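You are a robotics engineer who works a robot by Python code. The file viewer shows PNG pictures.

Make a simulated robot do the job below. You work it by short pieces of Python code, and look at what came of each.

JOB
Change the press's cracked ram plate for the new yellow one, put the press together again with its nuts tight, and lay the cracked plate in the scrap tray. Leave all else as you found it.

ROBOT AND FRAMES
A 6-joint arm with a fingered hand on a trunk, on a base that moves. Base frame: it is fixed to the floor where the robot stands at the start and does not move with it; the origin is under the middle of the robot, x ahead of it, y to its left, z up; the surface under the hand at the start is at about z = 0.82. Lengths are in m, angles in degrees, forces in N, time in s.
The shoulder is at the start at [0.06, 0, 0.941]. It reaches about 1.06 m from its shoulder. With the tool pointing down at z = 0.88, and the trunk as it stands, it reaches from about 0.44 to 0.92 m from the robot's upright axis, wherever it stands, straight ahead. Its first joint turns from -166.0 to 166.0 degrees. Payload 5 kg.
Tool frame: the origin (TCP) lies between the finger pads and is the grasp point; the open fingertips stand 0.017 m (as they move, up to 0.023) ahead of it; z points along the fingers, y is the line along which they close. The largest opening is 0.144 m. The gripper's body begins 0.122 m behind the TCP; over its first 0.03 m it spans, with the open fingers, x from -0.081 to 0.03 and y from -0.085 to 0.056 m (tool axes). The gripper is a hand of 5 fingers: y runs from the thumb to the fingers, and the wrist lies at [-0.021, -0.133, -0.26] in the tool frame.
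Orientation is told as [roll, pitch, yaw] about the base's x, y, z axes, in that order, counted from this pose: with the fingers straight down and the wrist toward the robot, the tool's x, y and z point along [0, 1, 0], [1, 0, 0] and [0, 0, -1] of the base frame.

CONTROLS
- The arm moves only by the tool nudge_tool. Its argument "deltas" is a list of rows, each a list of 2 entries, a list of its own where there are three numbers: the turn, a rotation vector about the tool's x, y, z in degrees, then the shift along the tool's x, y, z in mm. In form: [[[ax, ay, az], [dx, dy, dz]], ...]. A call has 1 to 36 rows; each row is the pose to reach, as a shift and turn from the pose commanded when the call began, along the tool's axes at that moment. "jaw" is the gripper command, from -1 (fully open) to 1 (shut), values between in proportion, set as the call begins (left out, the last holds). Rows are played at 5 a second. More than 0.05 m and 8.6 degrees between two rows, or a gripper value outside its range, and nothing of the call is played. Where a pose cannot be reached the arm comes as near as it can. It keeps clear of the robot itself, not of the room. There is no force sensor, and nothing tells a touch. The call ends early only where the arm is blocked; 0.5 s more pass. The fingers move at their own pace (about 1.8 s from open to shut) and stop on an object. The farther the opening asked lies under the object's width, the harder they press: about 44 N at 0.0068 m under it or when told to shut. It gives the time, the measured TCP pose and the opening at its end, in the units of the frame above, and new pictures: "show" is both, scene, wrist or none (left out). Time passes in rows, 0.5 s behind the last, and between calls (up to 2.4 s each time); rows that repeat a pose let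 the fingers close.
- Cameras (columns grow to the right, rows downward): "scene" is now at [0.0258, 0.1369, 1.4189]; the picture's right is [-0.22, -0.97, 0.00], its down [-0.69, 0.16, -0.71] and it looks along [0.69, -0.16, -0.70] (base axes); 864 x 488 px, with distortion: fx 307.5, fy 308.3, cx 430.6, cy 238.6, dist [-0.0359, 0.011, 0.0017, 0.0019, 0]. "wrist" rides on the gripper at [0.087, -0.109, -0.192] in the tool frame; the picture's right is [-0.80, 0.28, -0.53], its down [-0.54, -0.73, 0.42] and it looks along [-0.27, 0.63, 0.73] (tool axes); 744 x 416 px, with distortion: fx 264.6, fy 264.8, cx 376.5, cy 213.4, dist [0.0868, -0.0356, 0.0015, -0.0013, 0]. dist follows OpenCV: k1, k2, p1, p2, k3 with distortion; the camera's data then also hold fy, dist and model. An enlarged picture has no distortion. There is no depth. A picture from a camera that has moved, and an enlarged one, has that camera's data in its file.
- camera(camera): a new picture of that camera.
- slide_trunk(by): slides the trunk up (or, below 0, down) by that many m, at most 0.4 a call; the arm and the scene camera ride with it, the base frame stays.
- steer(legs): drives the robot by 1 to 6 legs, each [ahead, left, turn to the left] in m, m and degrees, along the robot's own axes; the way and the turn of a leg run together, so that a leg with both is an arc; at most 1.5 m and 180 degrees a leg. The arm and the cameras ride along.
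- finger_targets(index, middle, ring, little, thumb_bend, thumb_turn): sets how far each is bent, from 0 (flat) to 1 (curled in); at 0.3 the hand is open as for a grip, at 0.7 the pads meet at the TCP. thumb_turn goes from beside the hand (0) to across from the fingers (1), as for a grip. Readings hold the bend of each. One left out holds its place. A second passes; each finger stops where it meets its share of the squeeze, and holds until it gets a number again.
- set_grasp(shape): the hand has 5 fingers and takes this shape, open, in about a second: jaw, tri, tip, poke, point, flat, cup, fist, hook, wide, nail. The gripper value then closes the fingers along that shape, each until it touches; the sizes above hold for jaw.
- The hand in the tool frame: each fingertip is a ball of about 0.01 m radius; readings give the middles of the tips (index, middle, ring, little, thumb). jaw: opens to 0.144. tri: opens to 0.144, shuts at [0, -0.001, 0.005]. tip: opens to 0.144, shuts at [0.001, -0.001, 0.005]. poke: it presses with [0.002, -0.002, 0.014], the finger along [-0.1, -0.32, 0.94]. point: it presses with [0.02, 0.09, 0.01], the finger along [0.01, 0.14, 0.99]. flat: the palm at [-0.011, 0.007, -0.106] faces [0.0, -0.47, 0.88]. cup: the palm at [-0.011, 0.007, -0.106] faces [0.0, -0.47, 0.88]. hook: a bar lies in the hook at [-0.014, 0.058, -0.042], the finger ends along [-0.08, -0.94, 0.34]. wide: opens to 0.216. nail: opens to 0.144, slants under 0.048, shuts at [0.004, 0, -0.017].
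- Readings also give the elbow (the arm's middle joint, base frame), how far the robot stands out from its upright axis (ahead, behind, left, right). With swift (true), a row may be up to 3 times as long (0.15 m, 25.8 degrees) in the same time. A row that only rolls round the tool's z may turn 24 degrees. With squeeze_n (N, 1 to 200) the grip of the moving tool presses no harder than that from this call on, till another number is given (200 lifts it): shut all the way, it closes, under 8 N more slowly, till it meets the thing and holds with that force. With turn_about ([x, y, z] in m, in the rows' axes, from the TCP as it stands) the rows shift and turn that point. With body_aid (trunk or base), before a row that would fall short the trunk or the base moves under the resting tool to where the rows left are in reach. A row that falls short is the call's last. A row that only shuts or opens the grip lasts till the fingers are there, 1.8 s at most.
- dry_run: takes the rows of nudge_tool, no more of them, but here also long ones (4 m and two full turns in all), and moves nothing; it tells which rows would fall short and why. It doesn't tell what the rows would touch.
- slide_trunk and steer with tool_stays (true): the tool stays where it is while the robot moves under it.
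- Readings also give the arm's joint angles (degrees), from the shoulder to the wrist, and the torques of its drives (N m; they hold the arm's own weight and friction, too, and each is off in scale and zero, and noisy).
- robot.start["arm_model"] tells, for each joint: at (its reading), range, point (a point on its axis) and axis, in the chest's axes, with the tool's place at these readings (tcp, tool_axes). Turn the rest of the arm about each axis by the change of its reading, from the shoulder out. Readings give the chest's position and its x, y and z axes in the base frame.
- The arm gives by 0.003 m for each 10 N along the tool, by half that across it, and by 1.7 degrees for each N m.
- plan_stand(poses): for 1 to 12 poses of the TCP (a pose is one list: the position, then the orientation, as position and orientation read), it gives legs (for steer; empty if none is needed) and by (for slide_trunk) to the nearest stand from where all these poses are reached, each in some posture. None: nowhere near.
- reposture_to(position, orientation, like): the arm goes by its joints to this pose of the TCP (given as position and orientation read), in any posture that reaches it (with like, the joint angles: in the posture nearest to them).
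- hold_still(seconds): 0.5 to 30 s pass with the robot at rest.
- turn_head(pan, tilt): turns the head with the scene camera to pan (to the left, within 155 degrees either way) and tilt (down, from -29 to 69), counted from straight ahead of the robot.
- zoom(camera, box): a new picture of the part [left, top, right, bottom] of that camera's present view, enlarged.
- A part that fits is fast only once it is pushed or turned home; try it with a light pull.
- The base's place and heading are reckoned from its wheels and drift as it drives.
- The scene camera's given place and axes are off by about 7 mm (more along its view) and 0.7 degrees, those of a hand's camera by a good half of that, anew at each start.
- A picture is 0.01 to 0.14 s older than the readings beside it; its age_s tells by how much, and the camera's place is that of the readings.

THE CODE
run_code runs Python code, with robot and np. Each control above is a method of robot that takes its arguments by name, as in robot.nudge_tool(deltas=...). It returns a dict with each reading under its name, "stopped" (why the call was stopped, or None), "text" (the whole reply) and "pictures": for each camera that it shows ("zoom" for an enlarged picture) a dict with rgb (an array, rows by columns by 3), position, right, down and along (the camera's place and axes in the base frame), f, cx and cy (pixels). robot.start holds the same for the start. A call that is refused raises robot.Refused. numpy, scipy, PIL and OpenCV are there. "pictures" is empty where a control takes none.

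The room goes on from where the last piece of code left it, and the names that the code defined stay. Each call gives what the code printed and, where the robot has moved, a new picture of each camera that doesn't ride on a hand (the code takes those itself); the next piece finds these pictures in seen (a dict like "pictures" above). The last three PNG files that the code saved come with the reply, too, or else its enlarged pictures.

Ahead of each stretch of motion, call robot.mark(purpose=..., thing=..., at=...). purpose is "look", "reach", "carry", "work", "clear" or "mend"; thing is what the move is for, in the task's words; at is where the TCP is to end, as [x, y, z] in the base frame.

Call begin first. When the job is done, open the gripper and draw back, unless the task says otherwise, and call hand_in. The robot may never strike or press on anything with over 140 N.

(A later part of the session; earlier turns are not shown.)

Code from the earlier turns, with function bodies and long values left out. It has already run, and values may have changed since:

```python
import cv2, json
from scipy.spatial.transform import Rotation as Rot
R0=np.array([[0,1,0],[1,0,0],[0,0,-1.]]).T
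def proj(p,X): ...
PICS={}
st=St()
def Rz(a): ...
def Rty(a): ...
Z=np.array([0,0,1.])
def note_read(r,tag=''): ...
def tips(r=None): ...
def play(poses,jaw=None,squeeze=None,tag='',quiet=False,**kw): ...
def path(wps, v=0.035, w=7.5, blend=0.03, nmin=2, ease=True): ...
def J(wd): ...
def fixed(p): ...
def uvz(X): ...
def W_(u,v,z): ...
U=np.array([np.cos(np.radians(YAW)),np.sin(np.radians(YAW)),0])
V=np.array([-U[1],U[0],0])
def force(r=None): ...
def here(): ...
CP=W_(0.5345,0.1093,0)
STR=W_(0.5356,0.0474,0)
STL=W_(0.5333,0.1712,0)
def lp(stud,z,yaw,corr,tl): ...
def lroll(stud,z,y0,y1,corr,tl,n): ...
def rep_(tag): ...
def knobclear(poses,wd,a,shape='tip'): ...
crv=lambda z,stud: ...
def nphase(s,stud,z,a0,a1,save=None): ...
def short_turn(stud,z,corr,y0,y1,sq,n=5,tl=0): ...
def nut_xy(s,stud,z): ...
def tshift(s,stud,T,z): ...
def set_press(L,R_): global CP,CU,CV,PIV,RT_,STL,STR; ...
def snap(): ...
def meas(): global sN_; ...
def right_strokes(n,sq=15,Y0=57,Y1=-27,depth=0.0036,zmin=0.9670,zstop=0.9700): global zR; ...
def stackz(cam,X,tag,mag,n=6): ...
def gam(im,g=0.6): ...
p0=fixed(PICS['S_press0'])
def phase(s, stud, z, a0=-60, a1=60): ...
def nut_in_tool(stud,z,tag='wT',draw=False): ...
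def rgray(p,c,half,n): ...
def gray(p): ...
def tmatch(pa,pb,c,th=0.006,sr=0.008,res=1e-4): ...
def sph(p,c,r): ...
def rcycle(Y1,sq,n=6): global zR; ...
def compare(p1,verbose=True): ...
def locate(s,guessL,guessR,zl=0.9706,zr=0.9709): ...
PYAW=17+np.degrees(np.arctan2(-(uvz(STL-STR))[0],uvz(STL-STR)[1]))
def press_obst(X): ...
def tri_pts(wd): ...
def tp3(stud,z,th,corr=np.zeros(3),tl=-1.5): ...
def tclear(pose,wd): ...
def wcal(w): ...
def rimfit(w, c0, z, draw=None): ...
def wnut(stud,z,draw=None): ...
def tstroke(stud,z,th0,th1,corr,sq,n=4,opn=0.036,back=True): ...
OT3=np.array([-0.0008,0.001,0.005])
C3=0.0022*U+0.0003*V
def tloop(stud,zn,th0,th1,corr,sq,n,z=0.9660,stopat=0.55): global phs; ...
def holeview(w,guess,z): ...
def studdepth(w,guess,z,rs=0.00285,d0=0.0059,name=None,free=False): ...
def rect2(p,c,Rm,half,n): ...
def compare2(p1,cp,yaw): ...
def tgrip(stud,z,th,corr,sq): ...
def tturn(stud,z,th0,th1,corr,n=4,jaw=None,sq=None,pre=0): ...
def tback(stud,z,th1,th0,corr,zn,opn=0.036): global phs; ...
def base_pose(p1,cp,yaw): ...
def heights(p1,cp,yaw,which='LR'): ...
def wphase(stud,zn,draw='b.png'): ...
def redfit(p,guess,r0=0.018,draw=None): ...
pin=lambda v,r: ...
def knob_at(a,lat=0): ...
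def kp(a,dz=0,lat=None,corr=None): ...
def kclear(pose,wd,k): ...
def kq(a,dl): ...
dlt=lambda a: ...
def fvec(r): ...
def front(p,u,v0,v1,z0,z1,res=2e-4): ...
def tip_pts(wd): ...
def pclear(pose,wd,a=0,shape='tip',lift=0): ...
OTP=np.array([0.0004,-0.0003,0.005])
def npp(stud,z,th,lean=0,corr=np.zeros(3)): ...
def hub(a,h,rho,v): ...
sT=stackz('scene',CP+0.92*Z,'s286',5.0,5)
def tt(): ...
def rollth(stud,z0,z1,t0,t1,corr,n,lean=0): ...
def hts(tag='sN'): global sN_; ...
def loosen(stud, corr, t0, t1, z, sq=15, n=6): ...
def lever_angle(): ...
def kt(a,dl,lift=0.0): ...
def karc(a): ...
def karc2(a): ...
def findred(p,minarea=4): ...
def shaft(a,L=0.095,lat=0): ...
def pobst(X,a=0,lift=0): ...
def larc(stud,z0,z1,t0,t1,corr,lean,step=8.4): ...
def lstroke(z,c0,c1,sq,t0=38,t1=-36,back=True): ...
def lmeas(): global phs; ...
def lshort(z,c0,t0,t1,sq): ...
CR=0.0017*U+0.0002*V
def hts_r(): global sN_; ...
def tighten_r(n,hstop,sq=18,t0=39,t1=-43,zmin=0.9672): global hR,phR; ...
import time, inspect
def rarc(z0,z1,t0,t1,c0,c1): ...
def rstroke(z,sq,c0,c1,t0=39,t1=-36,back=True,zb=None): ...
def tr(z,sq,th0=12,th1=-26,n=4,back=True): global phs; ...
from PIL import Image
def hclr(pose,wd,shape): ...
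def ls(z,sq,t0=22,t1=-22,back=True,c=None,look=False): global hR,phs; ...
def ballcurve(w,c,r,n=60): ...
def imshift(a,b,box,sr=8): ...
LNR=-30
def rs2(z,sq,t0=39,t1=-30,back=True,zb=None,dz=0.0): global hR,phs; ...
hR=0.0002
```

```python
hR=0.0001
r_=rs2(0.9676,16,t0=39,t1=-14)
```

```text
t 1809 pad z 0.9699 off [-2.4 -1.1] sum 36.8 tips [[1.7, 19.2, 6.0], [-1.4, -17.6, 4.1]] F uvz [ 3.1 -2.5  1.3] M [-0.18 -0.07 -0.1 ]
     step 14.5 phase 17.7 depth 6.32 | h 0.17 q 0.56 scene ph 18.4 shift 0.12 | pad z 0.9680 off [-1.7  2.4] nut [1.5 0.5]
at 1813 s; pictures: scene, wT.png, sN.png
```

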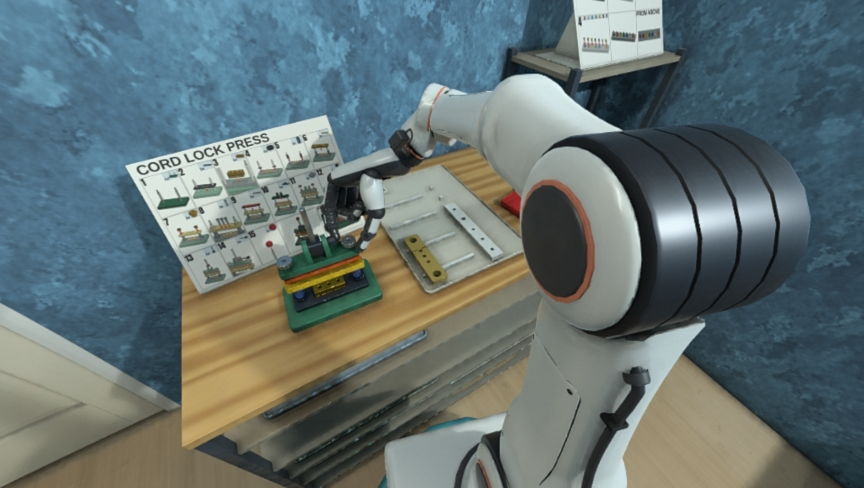

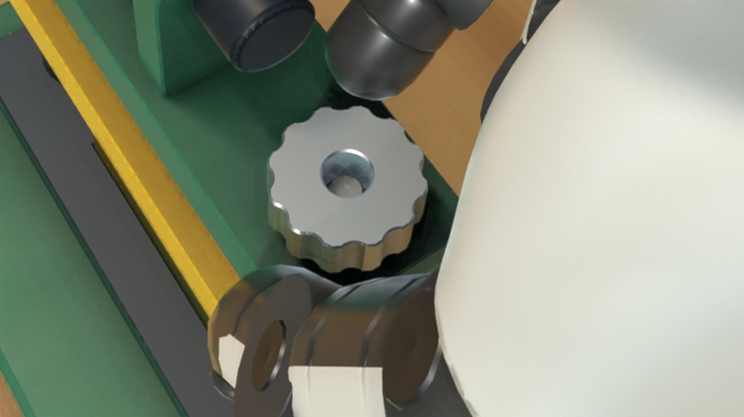

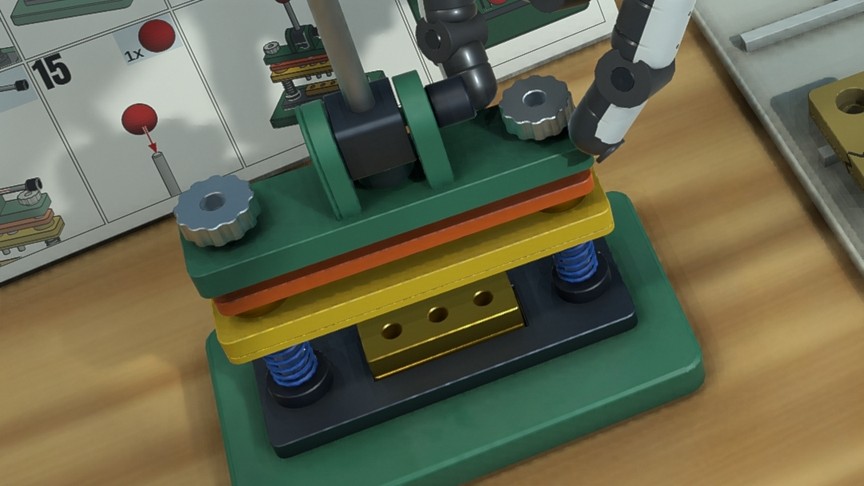

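```python
hR=0.0
c0r=CR+0.002*U+0.0016*V; c1r=CR+0.002*U+0.0012*V
r_=rs2(0.9680,18,t0=39,t1=8)
```

```text
t 1814 pad z 0.9699 off [-0.5  0.2] sum 40.0 tips [[1.8, 19.5, 5.3], [-0.2, -20.5, 3.8]] F uvz [-2.3  0.4 -3.5] M [ 0.34 -0.07  0.2 ]
     step 22.5 phase 10.2 depth 6.20 | h 0.18 q 0.56 scene ph 10.9 shift 0.06 | pad z 0.9684 off [0.9 0.1] nut [ 0.9 -0.1]
at 1817 s; pictures: scene, wT.png, sN.png
```

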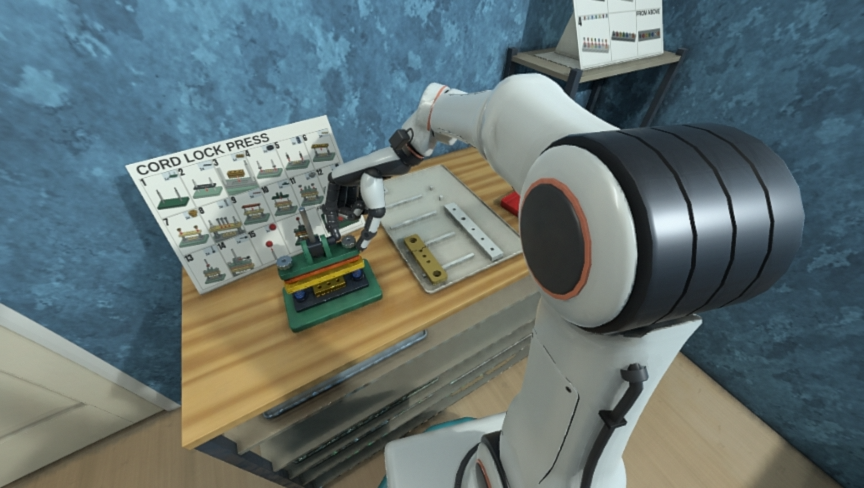

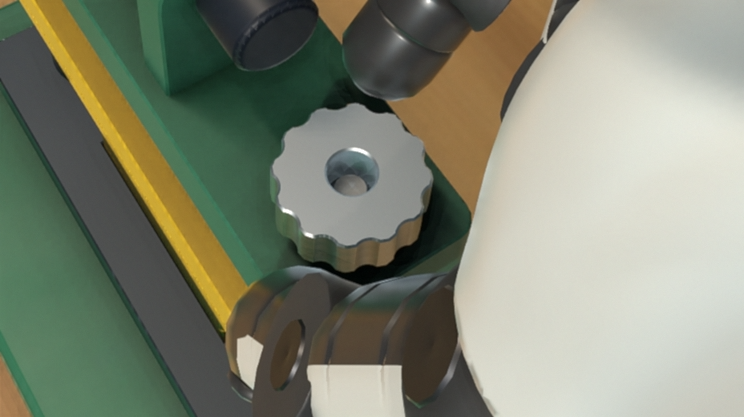

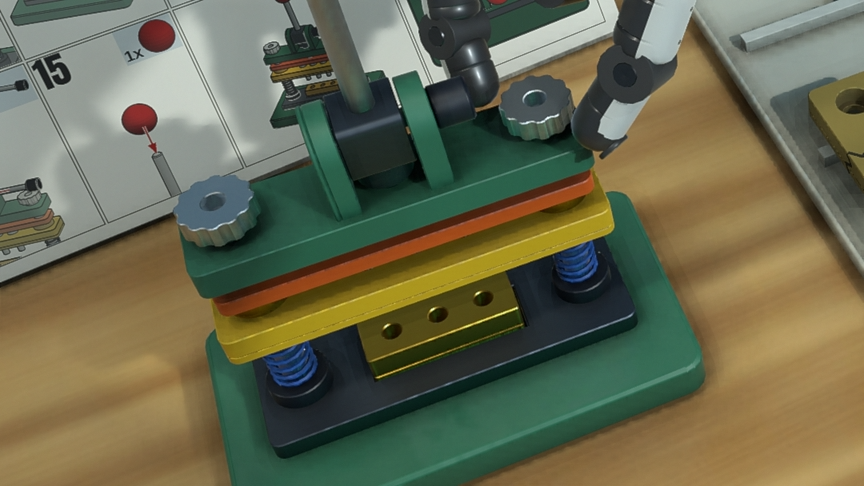

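```python
for i in range(3):
    r_=rs2(0.9680,19,t0=39,t1=6)
    if r_ is None or r_[0]<17 or r_[2][4,0]<-4 or r_[4]>0.0008: break
```

```text
t 1820 pad z 0.9698 off [ 2.8 -0.9] sum 37.0 tips [[2.4, 18.2, 6.2], [-2.0, -18.8, 2.7]] F uvz [ 4.9 -2.6  1.6] M [ 0.2  -0.13  0.04]
     step 21.3 phase 1.5 depth 6.20 | h 0.09 q 0.61 scene ph 3.0 shift 0.06 | pad z 0.9687 off [0.7 0.5] nut [1.2 0.4]
t 1824 pad z 0.9706 off [-0.1 -0.1] sum 36.2 tips [[0.9, 17.8, 6.3], [-1.6, -18.4, 3.9]] F uvz [ 8.2  0.6 -2.3] M [ 0.04 -0.08  0.09]
     step 10.2 phase 11.7 depth 6.12 | h 0.02 q 0.59 scene ph 12.9 shift 0.14 | pad z 0.9712 off [-0.4  0.1] nut [ 0.4 -1.1]
at 1827 s; pictures: scene, wT.png, sN.png
```

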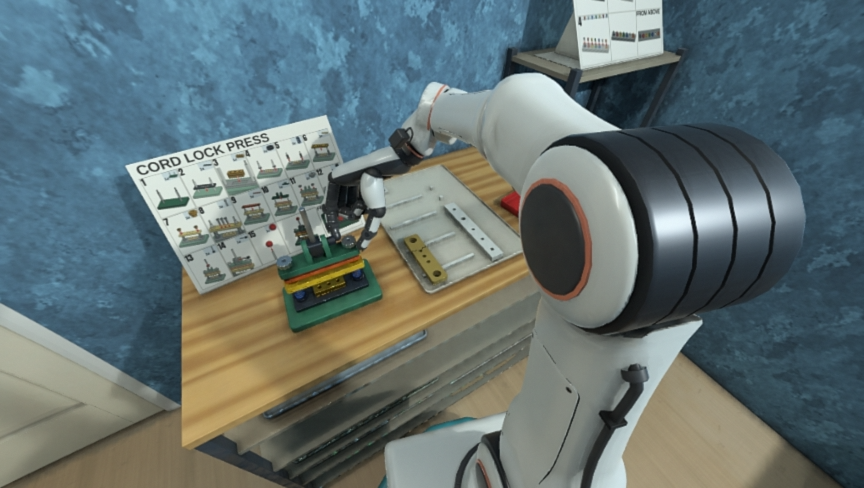

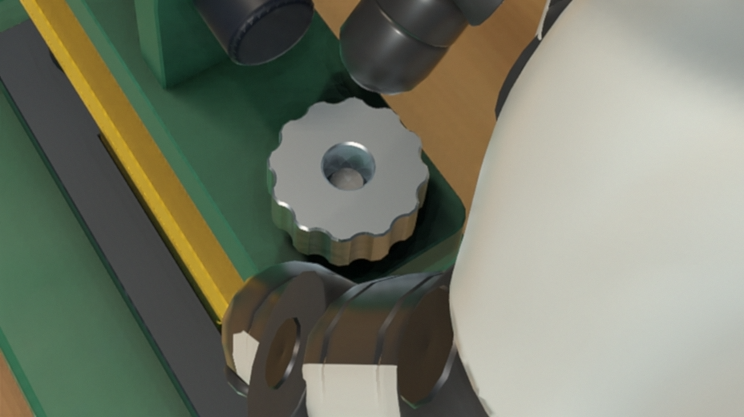

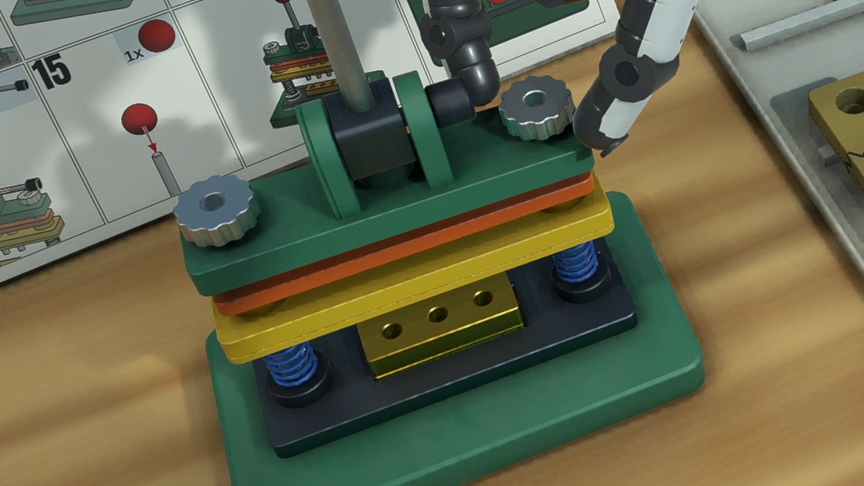

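```python
play([npp(STR,0.9668,39,LNR,c0r)]*2,quiet=True); pad=st.mp+st.mR@OTP; print('pad z %.4f off %s'%(pad[2],(uvz(pad-STR)*1000)[:2].round(1)),force())
r_=rs2(0.9674,19,t0=39,t1=8)
```

```text
pad z 0.9678 off [-1.1 -1.2] F uvz [-0.6  1.1 -1.2] M [ 0.21 -0.06  0.02]
t 1830 pad z 0.9711 off [-0.5 -0.6] sum 37.5 tips [[1.0, 18.1, 5.9], [-1.1, -19.4, 3.4]] F uvz [ 2.5 -5.2  5. ] M [ 0.05 -0.12 -0.05]
     step 23.9 phase 5.6 depth 5.92 | h -0.05 q 0.59 scene ph 7.0 shift 0.14 | pad z 0.9666 off [ 1.9 -0.5] nut [ 1.1 -0. ]
at 1832 s; pictures: scene, wT.png, sN.png
```

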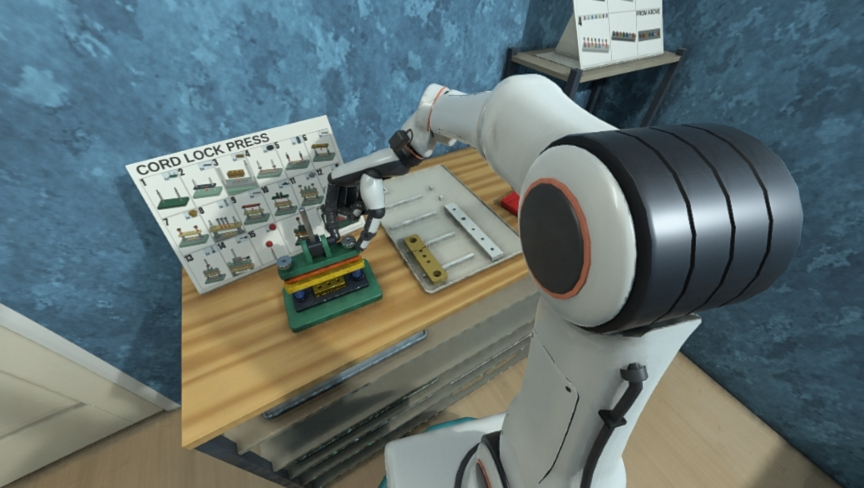

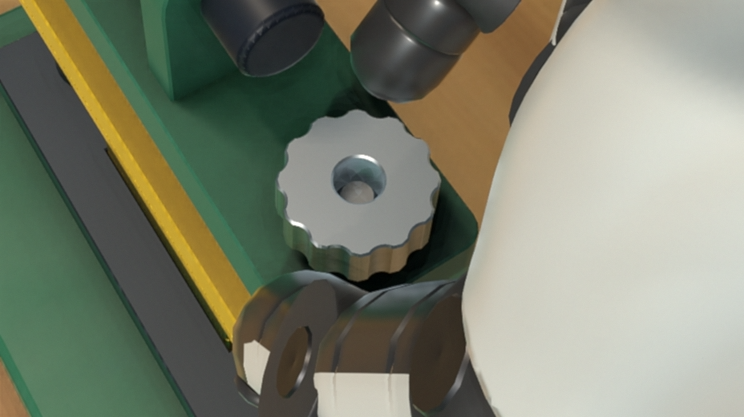

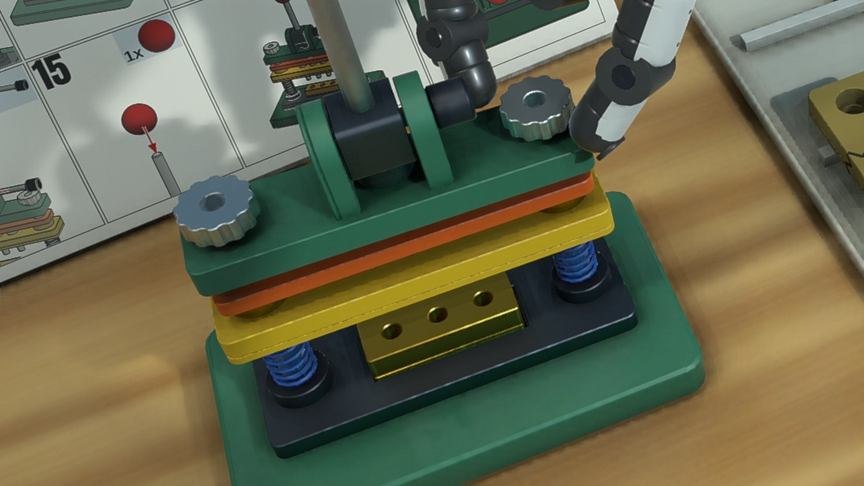

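```python
for i in range(3):
    r_=rs2(0.9676,19,t0=39,t1=8,zb=0.9670)
    if r_ is None or r_[0]<19 or r_[2][4,0]<-4 or r_[4]>0.0008: break
```

```text
t 1835 pad z 0.9779 off [ 1.1 -0.2] sum 29.3 tips [[1.8, 15.5, 3.1], [2.0, -13.8, 2.6]] F uvz [-5.1 -2.6 27.6] M [-0.    0.11  0.24]
     step 3.3 phase 9.0 depth 5.88 | h -0.10 q 0.61 scene ph 10.1 shift 0.07 | pad z 0.9688 off [3.3 0.8] nut [ 0.2 -0.6]
at 1837 s; pictures: scene, wT.png, sN.png
```

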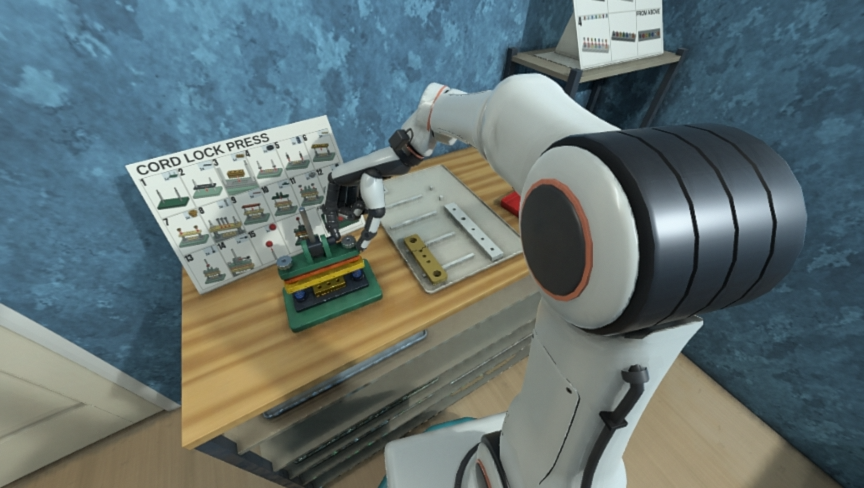

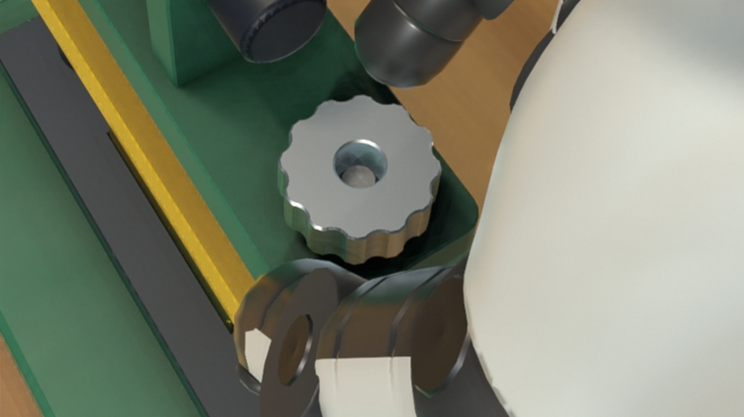

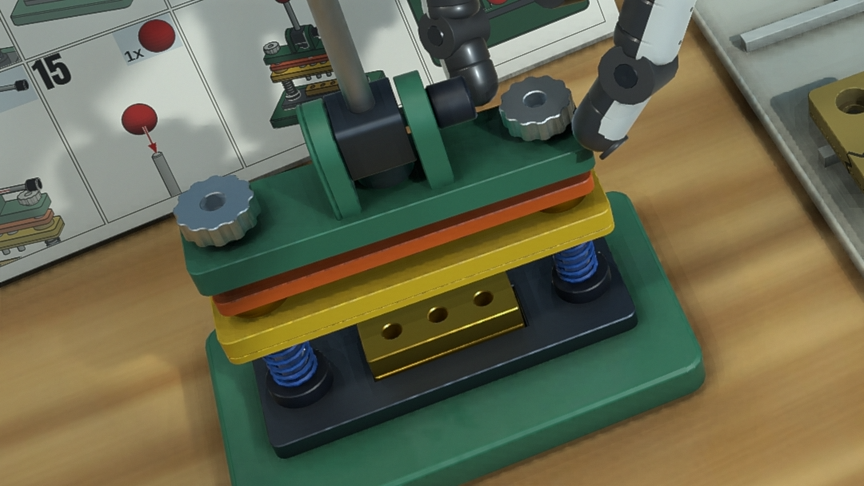

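```python
print(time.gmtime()[3:5])
qa=tp3(STR,1.002,4,C3); q=tp3(STR,0.9662,4,C3)
robot.mark(purpose='reach',thing='right nut',at=[float(x) for x in q[0]])
ps=path([(st.p+0.016*Z,st.R),qa],v=0.016,blend=0.01)
play(ps,quiet=True)
note_read(robot.set_grasp(shape='tri'),'')
play([here(),here(),here()]+path([q],v=0.012,blend=0.008),jaw=J(0.037),quiet=True); rep_('down')
pad=st.mp+st.mR@OT3; print('pad',pad[2],uvz(pad-STR)*1000,force())
w,c,phs=wphase(STR,0.9704,None); print(phs,uvz(c-STR)*1000,studdepth(w,c,0.9704)[0])
```

```text
(19, 24)
  down: t 1845 err [-2.2 -0.8  0.5] w 0.0373 tips [[11.8, 29.4, 6.3], [-0.9, -28.9, 3.4]] F uvz [ 0.3 -0.1 -0. ] M [-0.06  0.16  0.01]
pad 0.9667326929457265 [  0.0016  -0.4936 966.7327] F uvz [ 0.3 -0.1 -0. ] M [-0.06  0.16  0.01]
9.040120362938183 [ 0.4388 -1.1586  0.    ] 5.920000000000003
at 1845 s; pictures: scene, wT.png
```

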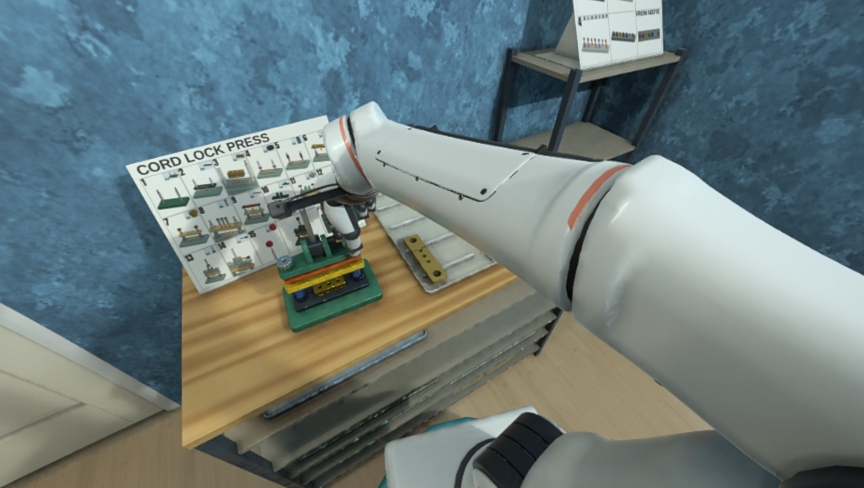

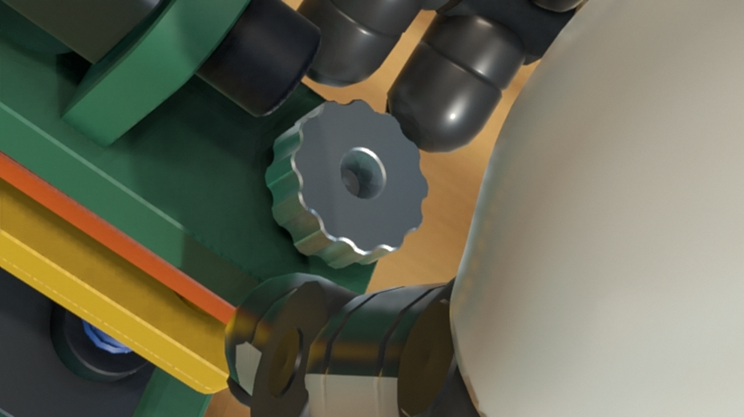

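```python
C3r=C3.copy(); hR=0.0
robot.mark(purpose='work',thing='right nut',at=[float(x) for x in tp3(STR,0.9668,-18,C3r)[0]])
r_=tr(0.9668,26,th0=4,th1=-18)
```

```text
t 1848 pad z 0.9688 off [-3.7 -3.6] yaw -18.5 tips [[15.3, 18.1, 5.6], [-14.6, 8.3, 3.2], [-4.7, -13.8, 2.1]] F uvz [-12.  -11.2   5.2] M [-0.18 -0.14 -0.17]
     step 13.5 phase 22.5 depth 5.96 nut [0.5 0.1]
at 1850 s; pictures: scene, wT.png
```

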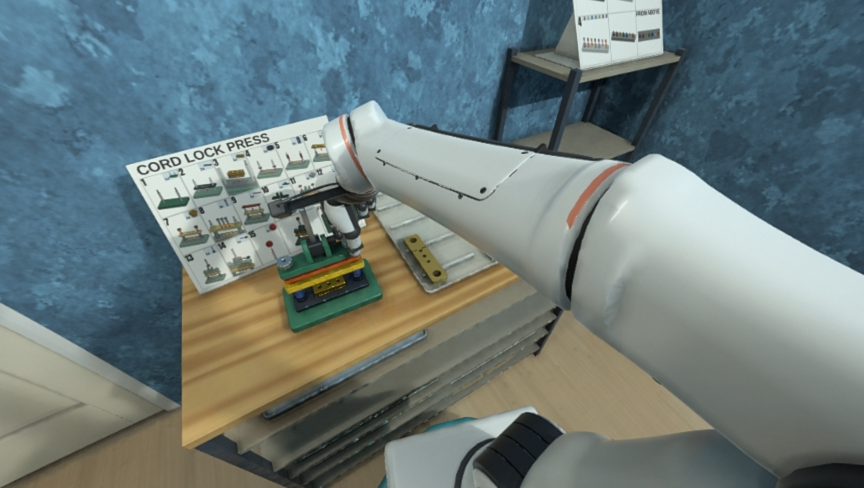

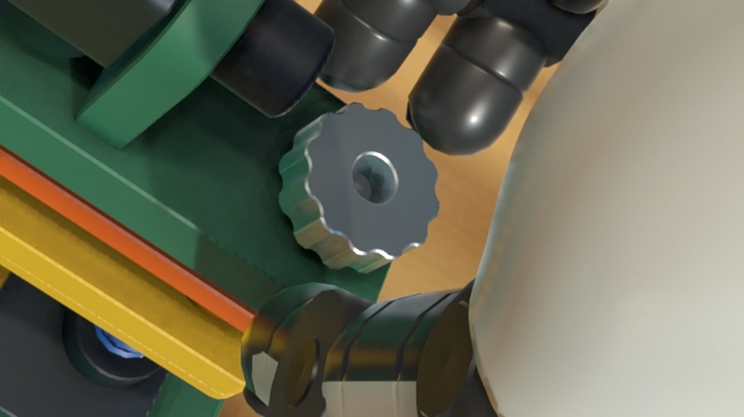

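```python
C3r=C3+0.0008*V
q0=tp3(STR,0.9668,4,C3r)
play([q0,q0]+[tp3(STR,0.9668,4-15*t,C3r) for t in (0.3,0.65,1.0)],jaw=1,squeeze=28,quiet=True)
pad=st.mp+st.mR@OT3; print('pad z %.4f off %s'%(pad[2],(uvz(pad-STR)*1000)[:2].round(1)),(tips()[[0,1,4]]*1000).round(1).tolist(),force())
play([here()],jaw=J(0.040),quiet=True)
w,c,ph=wphase(STR,0.9704,None); print('phase',ph,phs,uvz(c-STR)*1000)
```

```text
pad z 0.9677 off [-2.6  0.9] [[12.6, 16.8, 4.0], [-13.2, 18.0, 3.0], [1.8, -14.0, 3.3]] F uvz [-9.5  6.6  4.1] M [ 0.08  0.24 -0.02]
phase 9.772277354736815 22.52414223740832 [ 1.8213 -1.2081  0.    ]
at 1853 s; pictures: scene, wT.png
```

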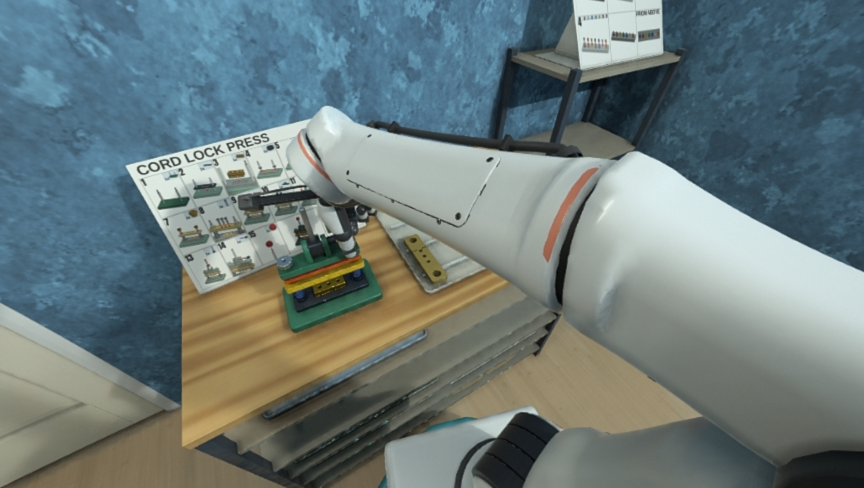

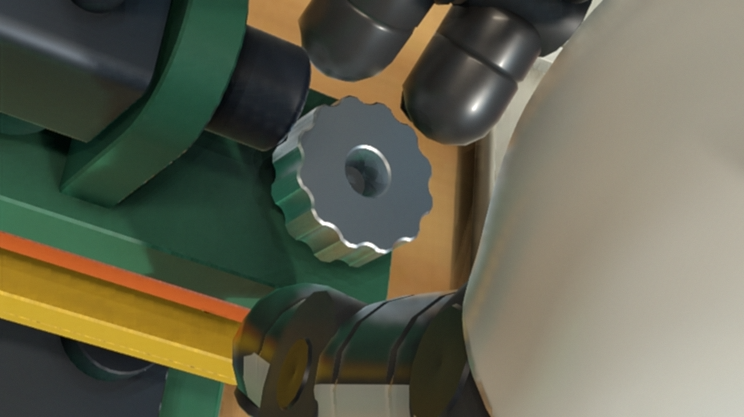

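```python
phs=ph
def tr2(stud,corr,th0,th1,sq,z=0.9668,zn=0.9703):
    global phs
    th_now=st.r['orientation'][2]-PYAW
    play([tp3(stud,z,th_now+(th0-th_now)*t,corr) for t in (0.5,1.0,1.0)],quiet=True)
    q0=tp3(stud,z,th0,corr)
    play([q0,q0]+[tp3(stud,z,th0+(th1-th0)*t,corr) for t in (0.3,0.65,1.0)],jaw=1,squeeze=sq,quiet=True)
    pad=st.mp+st.mR@OT3; t_=(tips()[[0,1,4]]*1000).round(1)
    print('t %.0f pad z %.4f off %s yaw %.1f'%(st.r['clock'],pad[2],(uvz(pad-stud)*1000)[:2].round(1),st.r['orientation'][2]-PYAW),t_.tolist(),force())
    play([here()],jaw=J(0.038),quiet=True)
    w,c,ph=wphase(stud,zn,None); d=(ph-phs+3)%30-3; phs=ph; print('    step %.1f phase %.1f depth %.2f'%(d,ph,studdepth(w,c,zn)[0]),(uvz(c-stud)*1000)[:2].round(1))
    return d,t_
for i in range(3):
    d,t_=tr2(STR,C3r,4,-13,28)
    if st.bad or d<11 or t_[2,0]<-4: break
```

```text
t 1857 pad z 0.9672 off [-1.5 -2.7] yaw -13.3 [[15.2, 17.1, 5.5], [-13.3, 11.8, 3.4], [-3.3, -15.2, 2.3]] F uvz [-8.5 -6.8  5.8] M [ 0.03  0.05 -0.17]
    step 17.2 phase 26.9 depth 5.92 [1.8 0.3]
t 1862 pad z 0.9665 off [-0.1  1.3] yaw -13.1 [[12.7, 14.2, 4.8], [-12.2, 16.7, 3.7], [1.9, -15.3, 2.6]] F uvz [ 1.4  4.3 -2. ] M [0.11 0.07 0.16]
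    step 14.6 phase 11.6 depth 5.88 [ 1.4 -0.2]
t 1866 pad z 0.9676 off [-2.6 -0.5] yaw -12.9 [[13.4, 19.0, 6.4], [-14.1, 16.0, 3.9], [-1.8, -13.2, 3.4]] F uvz [-3.7 -4.9  2.3] M [0.07 0.13 0.04]
    step 10.0 phase 21.6 depth 5.88 [1.3 0.4]
at 1867 s; pictures: scene, wT.png
```

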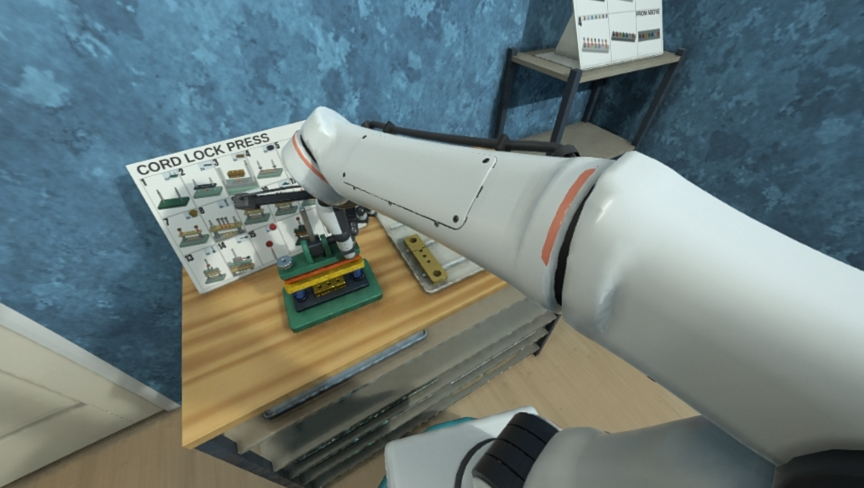

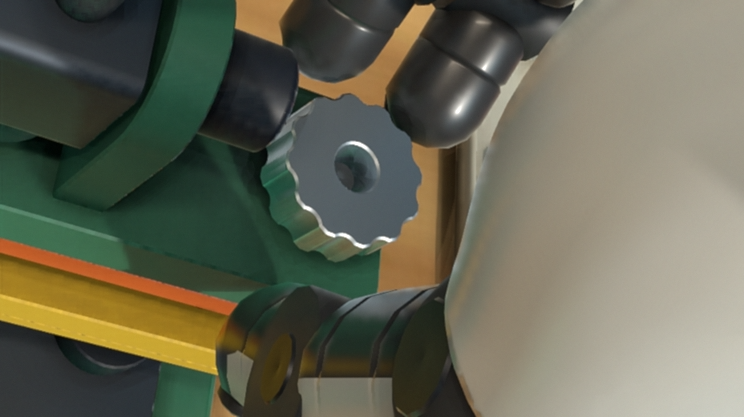

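```python
for i in range(2):
    d,t_=tr2(STR,C3r,4,-13,30)
    if st.bad or d<8 or t_[2,0]<-4: break
```

```text
t 1870 pad z 0.9684 off [-1.5  2.7] yaw -13.0 [[13.3, 13.9, 5.5], [-13.8, 17.6, 3.2], [1.2, -13.5, 3.4]] F uvz [-0.9  9.2  0.1] M [ 0.14 -0.12  0.21]
    step 13.8 phase 5.3 depth 5.84 [ 1.2 -2.2]
t 1875 pad z 0.9690 off [-2.7 -2.6] yaw -13.2 [[15.2, 17.4, 7.3], [-14.5, 10.1, 4.2], [-8.1, -10.9, 1.7]] F uvz [-11.3  -9.7  10.9] M [-0.12  0.11 -0.32]
    step 8.2 phase 13.5 depth 5.80 [ 1.9 -0.7]
at 1877 s; pictures: scene, wT.png
```

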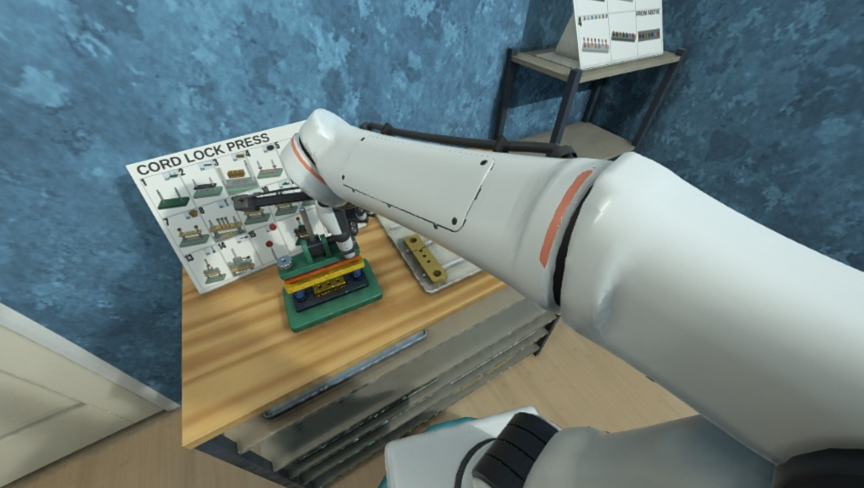

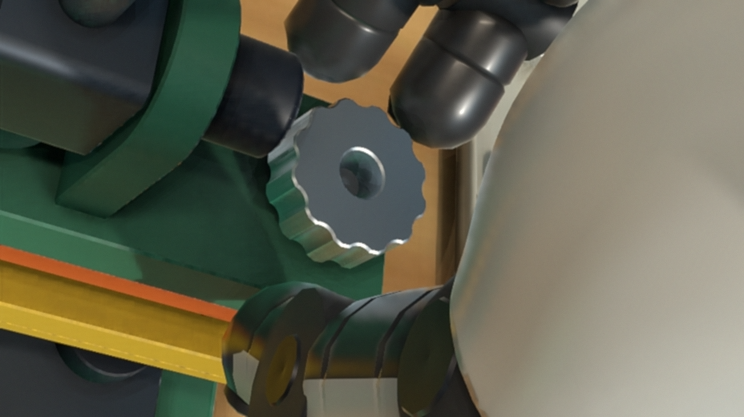

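```python
C3r=C3+0.0012*V
small=0
for i in range(3):
    d,t_=tr2(STR,C3r,4,-12,28,z=0.9664)
    if st.bad or d<4: break
```

```text
t 1880 pad z 0.9683 off [-1.7 -3. ] yaw -12.5 [[14.3, 18.1, 4.2], [-13.6, 10.5, 4.8], [-4.5, -13.9, 2.4]] F uvz [ -9.5 -12.5   6. ] M [-0.1  -0.06 -0.19]
    step 1.8 phase 15.3 depth 5.88 [2.8 0. ]
at 1881 s; pictures: scene, wT.png
```

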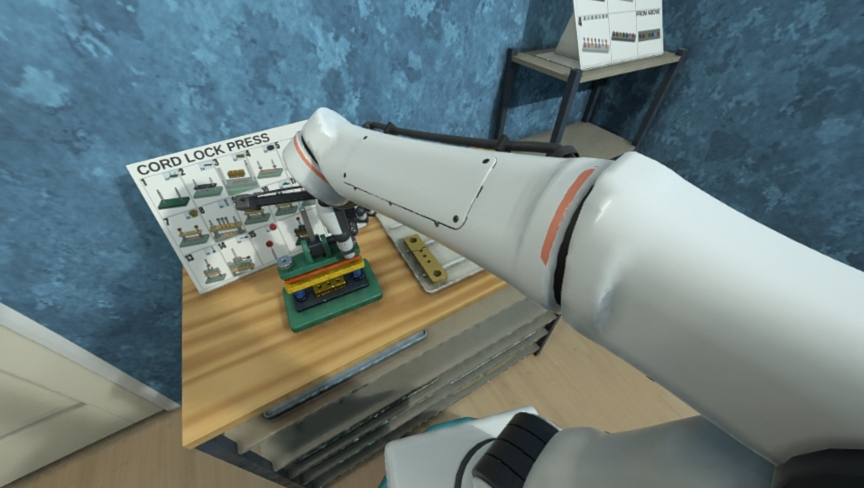

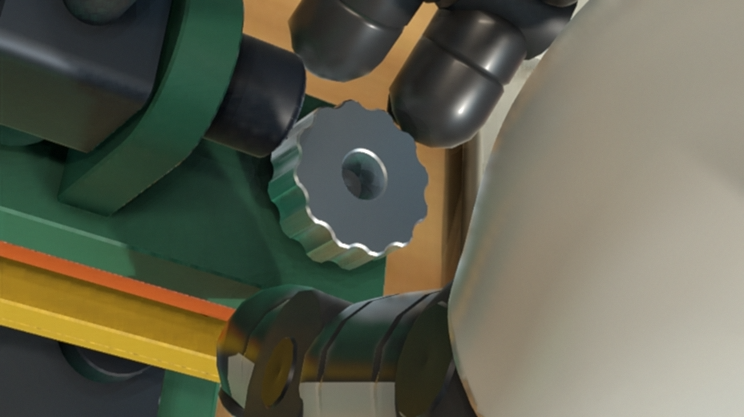

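```python
for nm,g in (('L',W_(0.5366,0.173,0)),('R',W_(0.5364,0.0498,0))):
    c=nut_xy(p0,g,0.9704); c,ph=rimfit(p0,c,0.9704); print('start scene',nm,uvz(c).round(4),round(ph,1))
for nm,g in (('w3a',W_(0.5364,0.0498,0)),('w4a',W_(0.5364,0.0498,0)),('w1c',W_(0.5366,0.173,0))):
    w=fixed(PICS[nm]); print(nm,np.round(studdepth(w,g,0.9703),2))
sN_=stackz('scene',CP+0.92*Z,'sN',5.0,3)
c=nut_xy(sN_,STL,0.9704); c,ph=rimfit(sN_,c,0.9704); print('now L',uvz(c).round(4),ph)
for k,b in dict(baseR=(610,300,720,400),dieL=(255,410,320,470),headL=(175,255,240,300),nutL=(175,175,260,248),card=(110,90,200,200)).items():
    print(k,imshift(sT['rgb'],sN_['rgb'],b))
print(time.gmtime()[3:5])
```

```text
start scene L [0.5373 0.1733 0.    ] 0.0
start scene R [0.5372 0.0496 0.    ] 0.2
w3a [ 5.32  2.85 -0.4   0.14]
w4a [ 5.36  2.85 -0.4   5.66]
w1c [ 5.84  2.85  0.1  29.9 ]
now L [0.5353 0.1661 0.    ] 6.225725680557875
baseR (np.float32(-0.82), np.float32(-1.13), 0.95)
dieL (np.float32(0.61), np.float32(-0.17), 0.95)
headL (np.float32(-0.98), np.float32(-1.15), 0.94)
nutL (np.float32(0.53), np.float32(-0.34), 0.76)
card (np.float32(1.2), np.float32(-0.48), 0.95)
(19, 36)
at 1881 s; pictures: sN.png
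```

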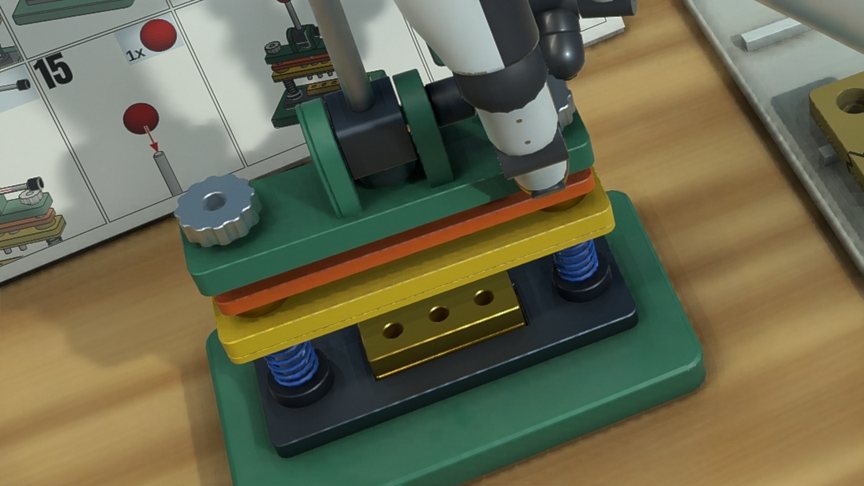

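```python
def nutrect(p,c,z=0.9704,half=0.018,n=360):
    a=np.linspace(half,-half,n); A_,B_=np.meshgrid(a,a,indexing='ij'); X=c+z*Z+A_[...,None]*U+B_[...,None]*V; uv=proj(p,X.reshape(-1,3)).reshape(n,n,2).astype(np.float32)
    return cv2.remap(p['rgb'],uv[...,0],uv[...,1],cv2.INTER_CUBIC)
s6=stackz('scene',STL+0.97*Z,'sL6',6.0,4)
ims=[]
for nm,p,g in (('start',p0,W_(0.5366,0.173,0)),('sT',sT,STL),('a292',fixed(PICS['a292']),STL),('now',sN_,STL),('now6',s6,STL)):
    c=nut_xy(p,g,0.9704); c,ph=rimfit(p,c,0.9704); print(nm,round(ph,1),'%.1f'%phase(p,c,0.9704,-45,45)); ims.append(nutrect(p,c))
Image.fromarray(np.hstack(ims)).save('a.png')
```

```text
start 0.0 29.6
sT 10.6 12.1
a292 14.2 18.5
now 6.2 6.2
now6 6.2 6.0
at 1881 s; pictures: sL6.png, a.png
```

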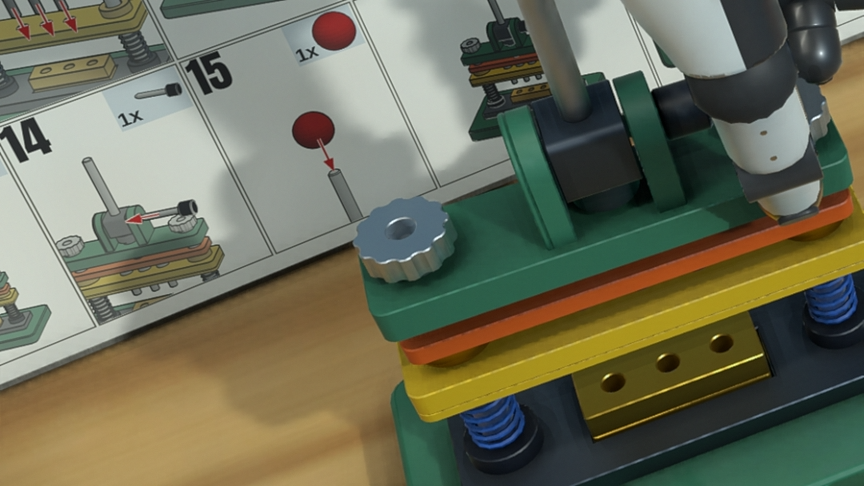

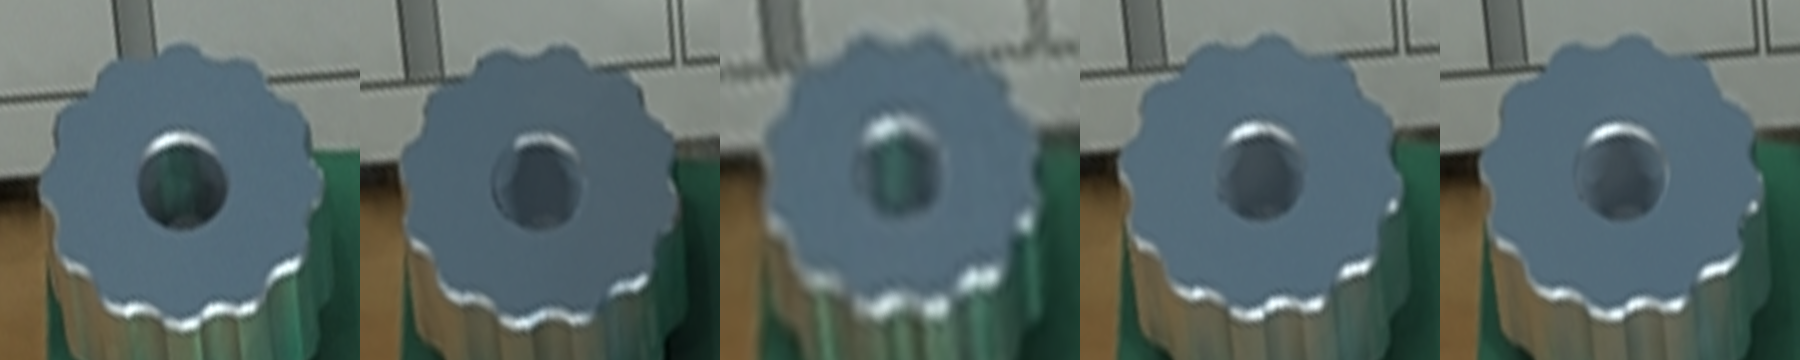

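```python
C3r=C3+0.0024*V
d,t_=tr2(STR,C3r,4,-12,30,z=0.9664)
C3L=0.0020*U+0.0004*V
qL=tp3(STL,0.9664,22,C3L)
a=tp3(STR,1.018,-4,C3); b=tp3(STL,1.018,19,C3L)
for zz in (1.018,1.05,1.09,1.11):
    ps=path([(st.p+(zz-0.975)*Z,st.R),(tp3(STR,zz,-4,C3)[0]+0.02*V+0.004*Z,a[1]),(tp3(STL,zz,19,C3L)[0]-0.02*V+0.004*Z,b[1]),(qL[0]+(zz-0.975)*Z,qL[1]),qL],v=0.03,blend=0.016)
    print(zz,[min(pclear(p,0.038,shape='tri').values()) for p in ps])
```

```text
t 1884 pad z 0.9675 off [0.9 2.4] yaw -12.0 [[12.3, 18.3, 5.3], [-13.2, 22.1, 4.8], [-1.6, -19.1, 3.5]] F uvz [-1.3  4.4  0.2] M [ 0.18 -0.13  0.31]
    step 6.6 phase 21.9 depth 5.88 [ 0.3 -0.8]
1.018 [11, 17, 19, 17, 14, 1, 5, -1, -1, -1]
1.05 [12, 17, 30, 37, 18, 14, 17, 18, 11, -1, -1, -1]
1.09 [11, 17, 29, 43, 41, 28, 16, 16, 25, 39, 24, 10, -1, -1, -1]
1.11 [12, 17, 30, 43, 43, 43, 32, 29, 31, 40, 43, 26, 11, -1, -1, -1]
at 1886 s; pictures: scene, wT.png
```

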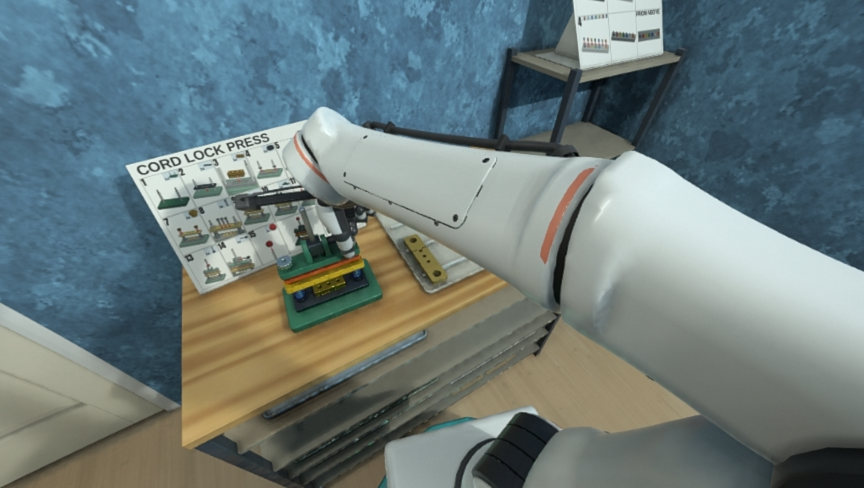

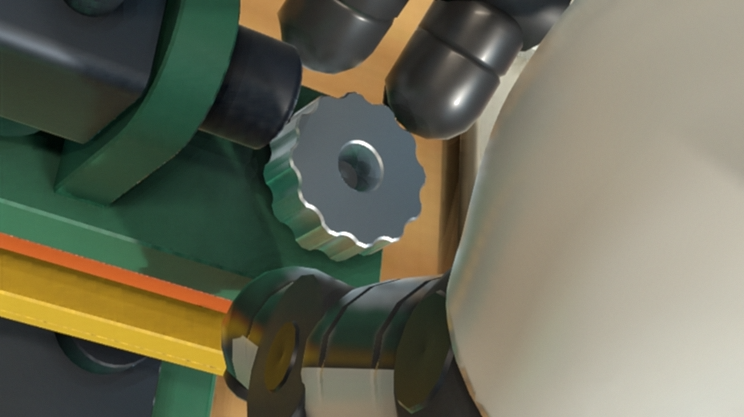

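```python
for th in (24,16,8,2,-3): print(th,pclear(tp3(STL,0.9668,th,C3L),0.038,shape='tri'))
qL=tp3(STL,0.9668,18,C3L); zz=1.06
ps=path([(st.p+(zz-0.975)*Z,st.R),(tp3(STR,zz,-4,C3)[0]+0.02*V+0.004*Z,a[1]),(tp3(STL,zz,16,C3L)[0]-0.02*V+0.004*Z,tp3(STL,zz,16,C3L)[1]),(qL[0]+(zz-0.975)*Z,qL[1]),(qL[0]+0.015*Z,qL[1])],v=0.028,blend=0.016)
cl=[min(pclear(p,0.038,shape='tri').values()) for p in ps]; print(cl)
if min(cl)>=8:
    robot.mark(purpose='reach',thing='left nut',at=[float(x) for x in qL[0]])
    play(ps+path_end if False else ps+[(qL[0]+0.007*Z,qL[1]),qL,qL],quiet=True); rep_('at left')
    pad=st.mp+st.mR@OT3; print('pad',pad[2],uvz(pad-STL)*1000,force())
    w,c,phs=wphase(STL,0.9704,None); print(phs,uvz(c-STL)*1000,studdepth(w,c,0.9704)[0])
    print(hts_r())
```

```text
24 {'head': 3, 'ears': 15, 'pin': 37, 'shaft': 1, 'knob': 1}
16 {'head': 4, 'ears': 14, 'pin': 32, 'shaft': -7, 'knob': -7}
8 {'head': 5, 'ears': 14, 'pin': 29, 'shaft': -11, 'knob': -11}
2 {'head': 5, 'ears': 13, 'pin': 27, 'shaft': -10, 'knob': -10}
-3 {'head': 5, 'ears': 13, 'pin': 26, 'shaft': -12, 'knob': -12}
[11, 16, 27, 42, 32, 15, 13, 20, 22, 9, 0, -5, -5]
at 1886 s; pictures: none, as the robot has not moved
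```

```python
ks=list(PICS.keys()); print(ks[-40:])
print({k:st.r[k] for k in ('trunk travel left (down, up)','robot x, y, heading','stands out','head pan, tilt','joint angles','elbow')})
KN=np.array([-0.317,0.779,0.0155])
def ori(R_):
    return [float(x) for x in Rot.from_matrix(R_@R0.T).as_euler('xyz',degrees=True)]
print(ori(st.R),st.r['orientation'])
az=np.degrees(np.arctan2(KN[1],KN[0]-0.06)); print('az',az)
def RO(yaw,out,lean=0): return Rz(yaw)@Rot.from_euler('y',-out,degrees=True).as_matrix()@R0@Rty(-lean)
for out in (0,15,30,45):
    R_=RO(az,out); print(out,R_[:,2].round(2),robot.plan_stand(poses=[[float(x) for x in KN+0.003*Z]+ori(R_)])['text'][:220])
```

```text
['w267', 'w268', 'w269', 'w270', 's270', 'w271', 'w272', 'w273', 's273', 'wE', 'w274', 's275', 'w276', 's277', 's278', 'w279', 's279', 's280', 'w280', 's281', 'w281', 'w282', 's283', 'w283', 'w284', 's285', 's286', 'sK', 'w287', 's287', 's288', 'w288', 's289', 'w289', 'w290', 's290', 'w291', 'a292', 'a', 'sL6']
{'trunk travel left (down, up)': [-0.35, 0.24], 'robot x, y, heading': [0.0004, -0.0002, 0.0], 'stands out': [0.574, 0.319, 0.319, 0.319], 'head pan, tilt': [-12.9, 44.6], 'joint angles': [-30.2, -17.7, 0.0, 121.5, -38.6, 51.2, 28.5], 'elbow': [-0.001, -0.037, 1.2909]}
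[0.4001762060164107, -1.44564621832631, 1.5253235253154864] [0.4, -1.5, 1.5]
az 115.82483681242756
0 [ 0.  0. -1.] legs: [[-0.075, 0.225, 0.0]]
by: -0.3
15 [-0.11  0.23 -0.97] legs: [[-0.075, 0.225, 0.0]]
by: -0.3
30 [-0.22  0.45 -0.87] legs: [[-0.15, 0.15, 0.0]]
by: -0.3
45 [-0.31  0.64 -0.71] legs: [[-0.15, 0.15, 0.0]]
by: -0.3
at 1886 s; pictures: scene
```

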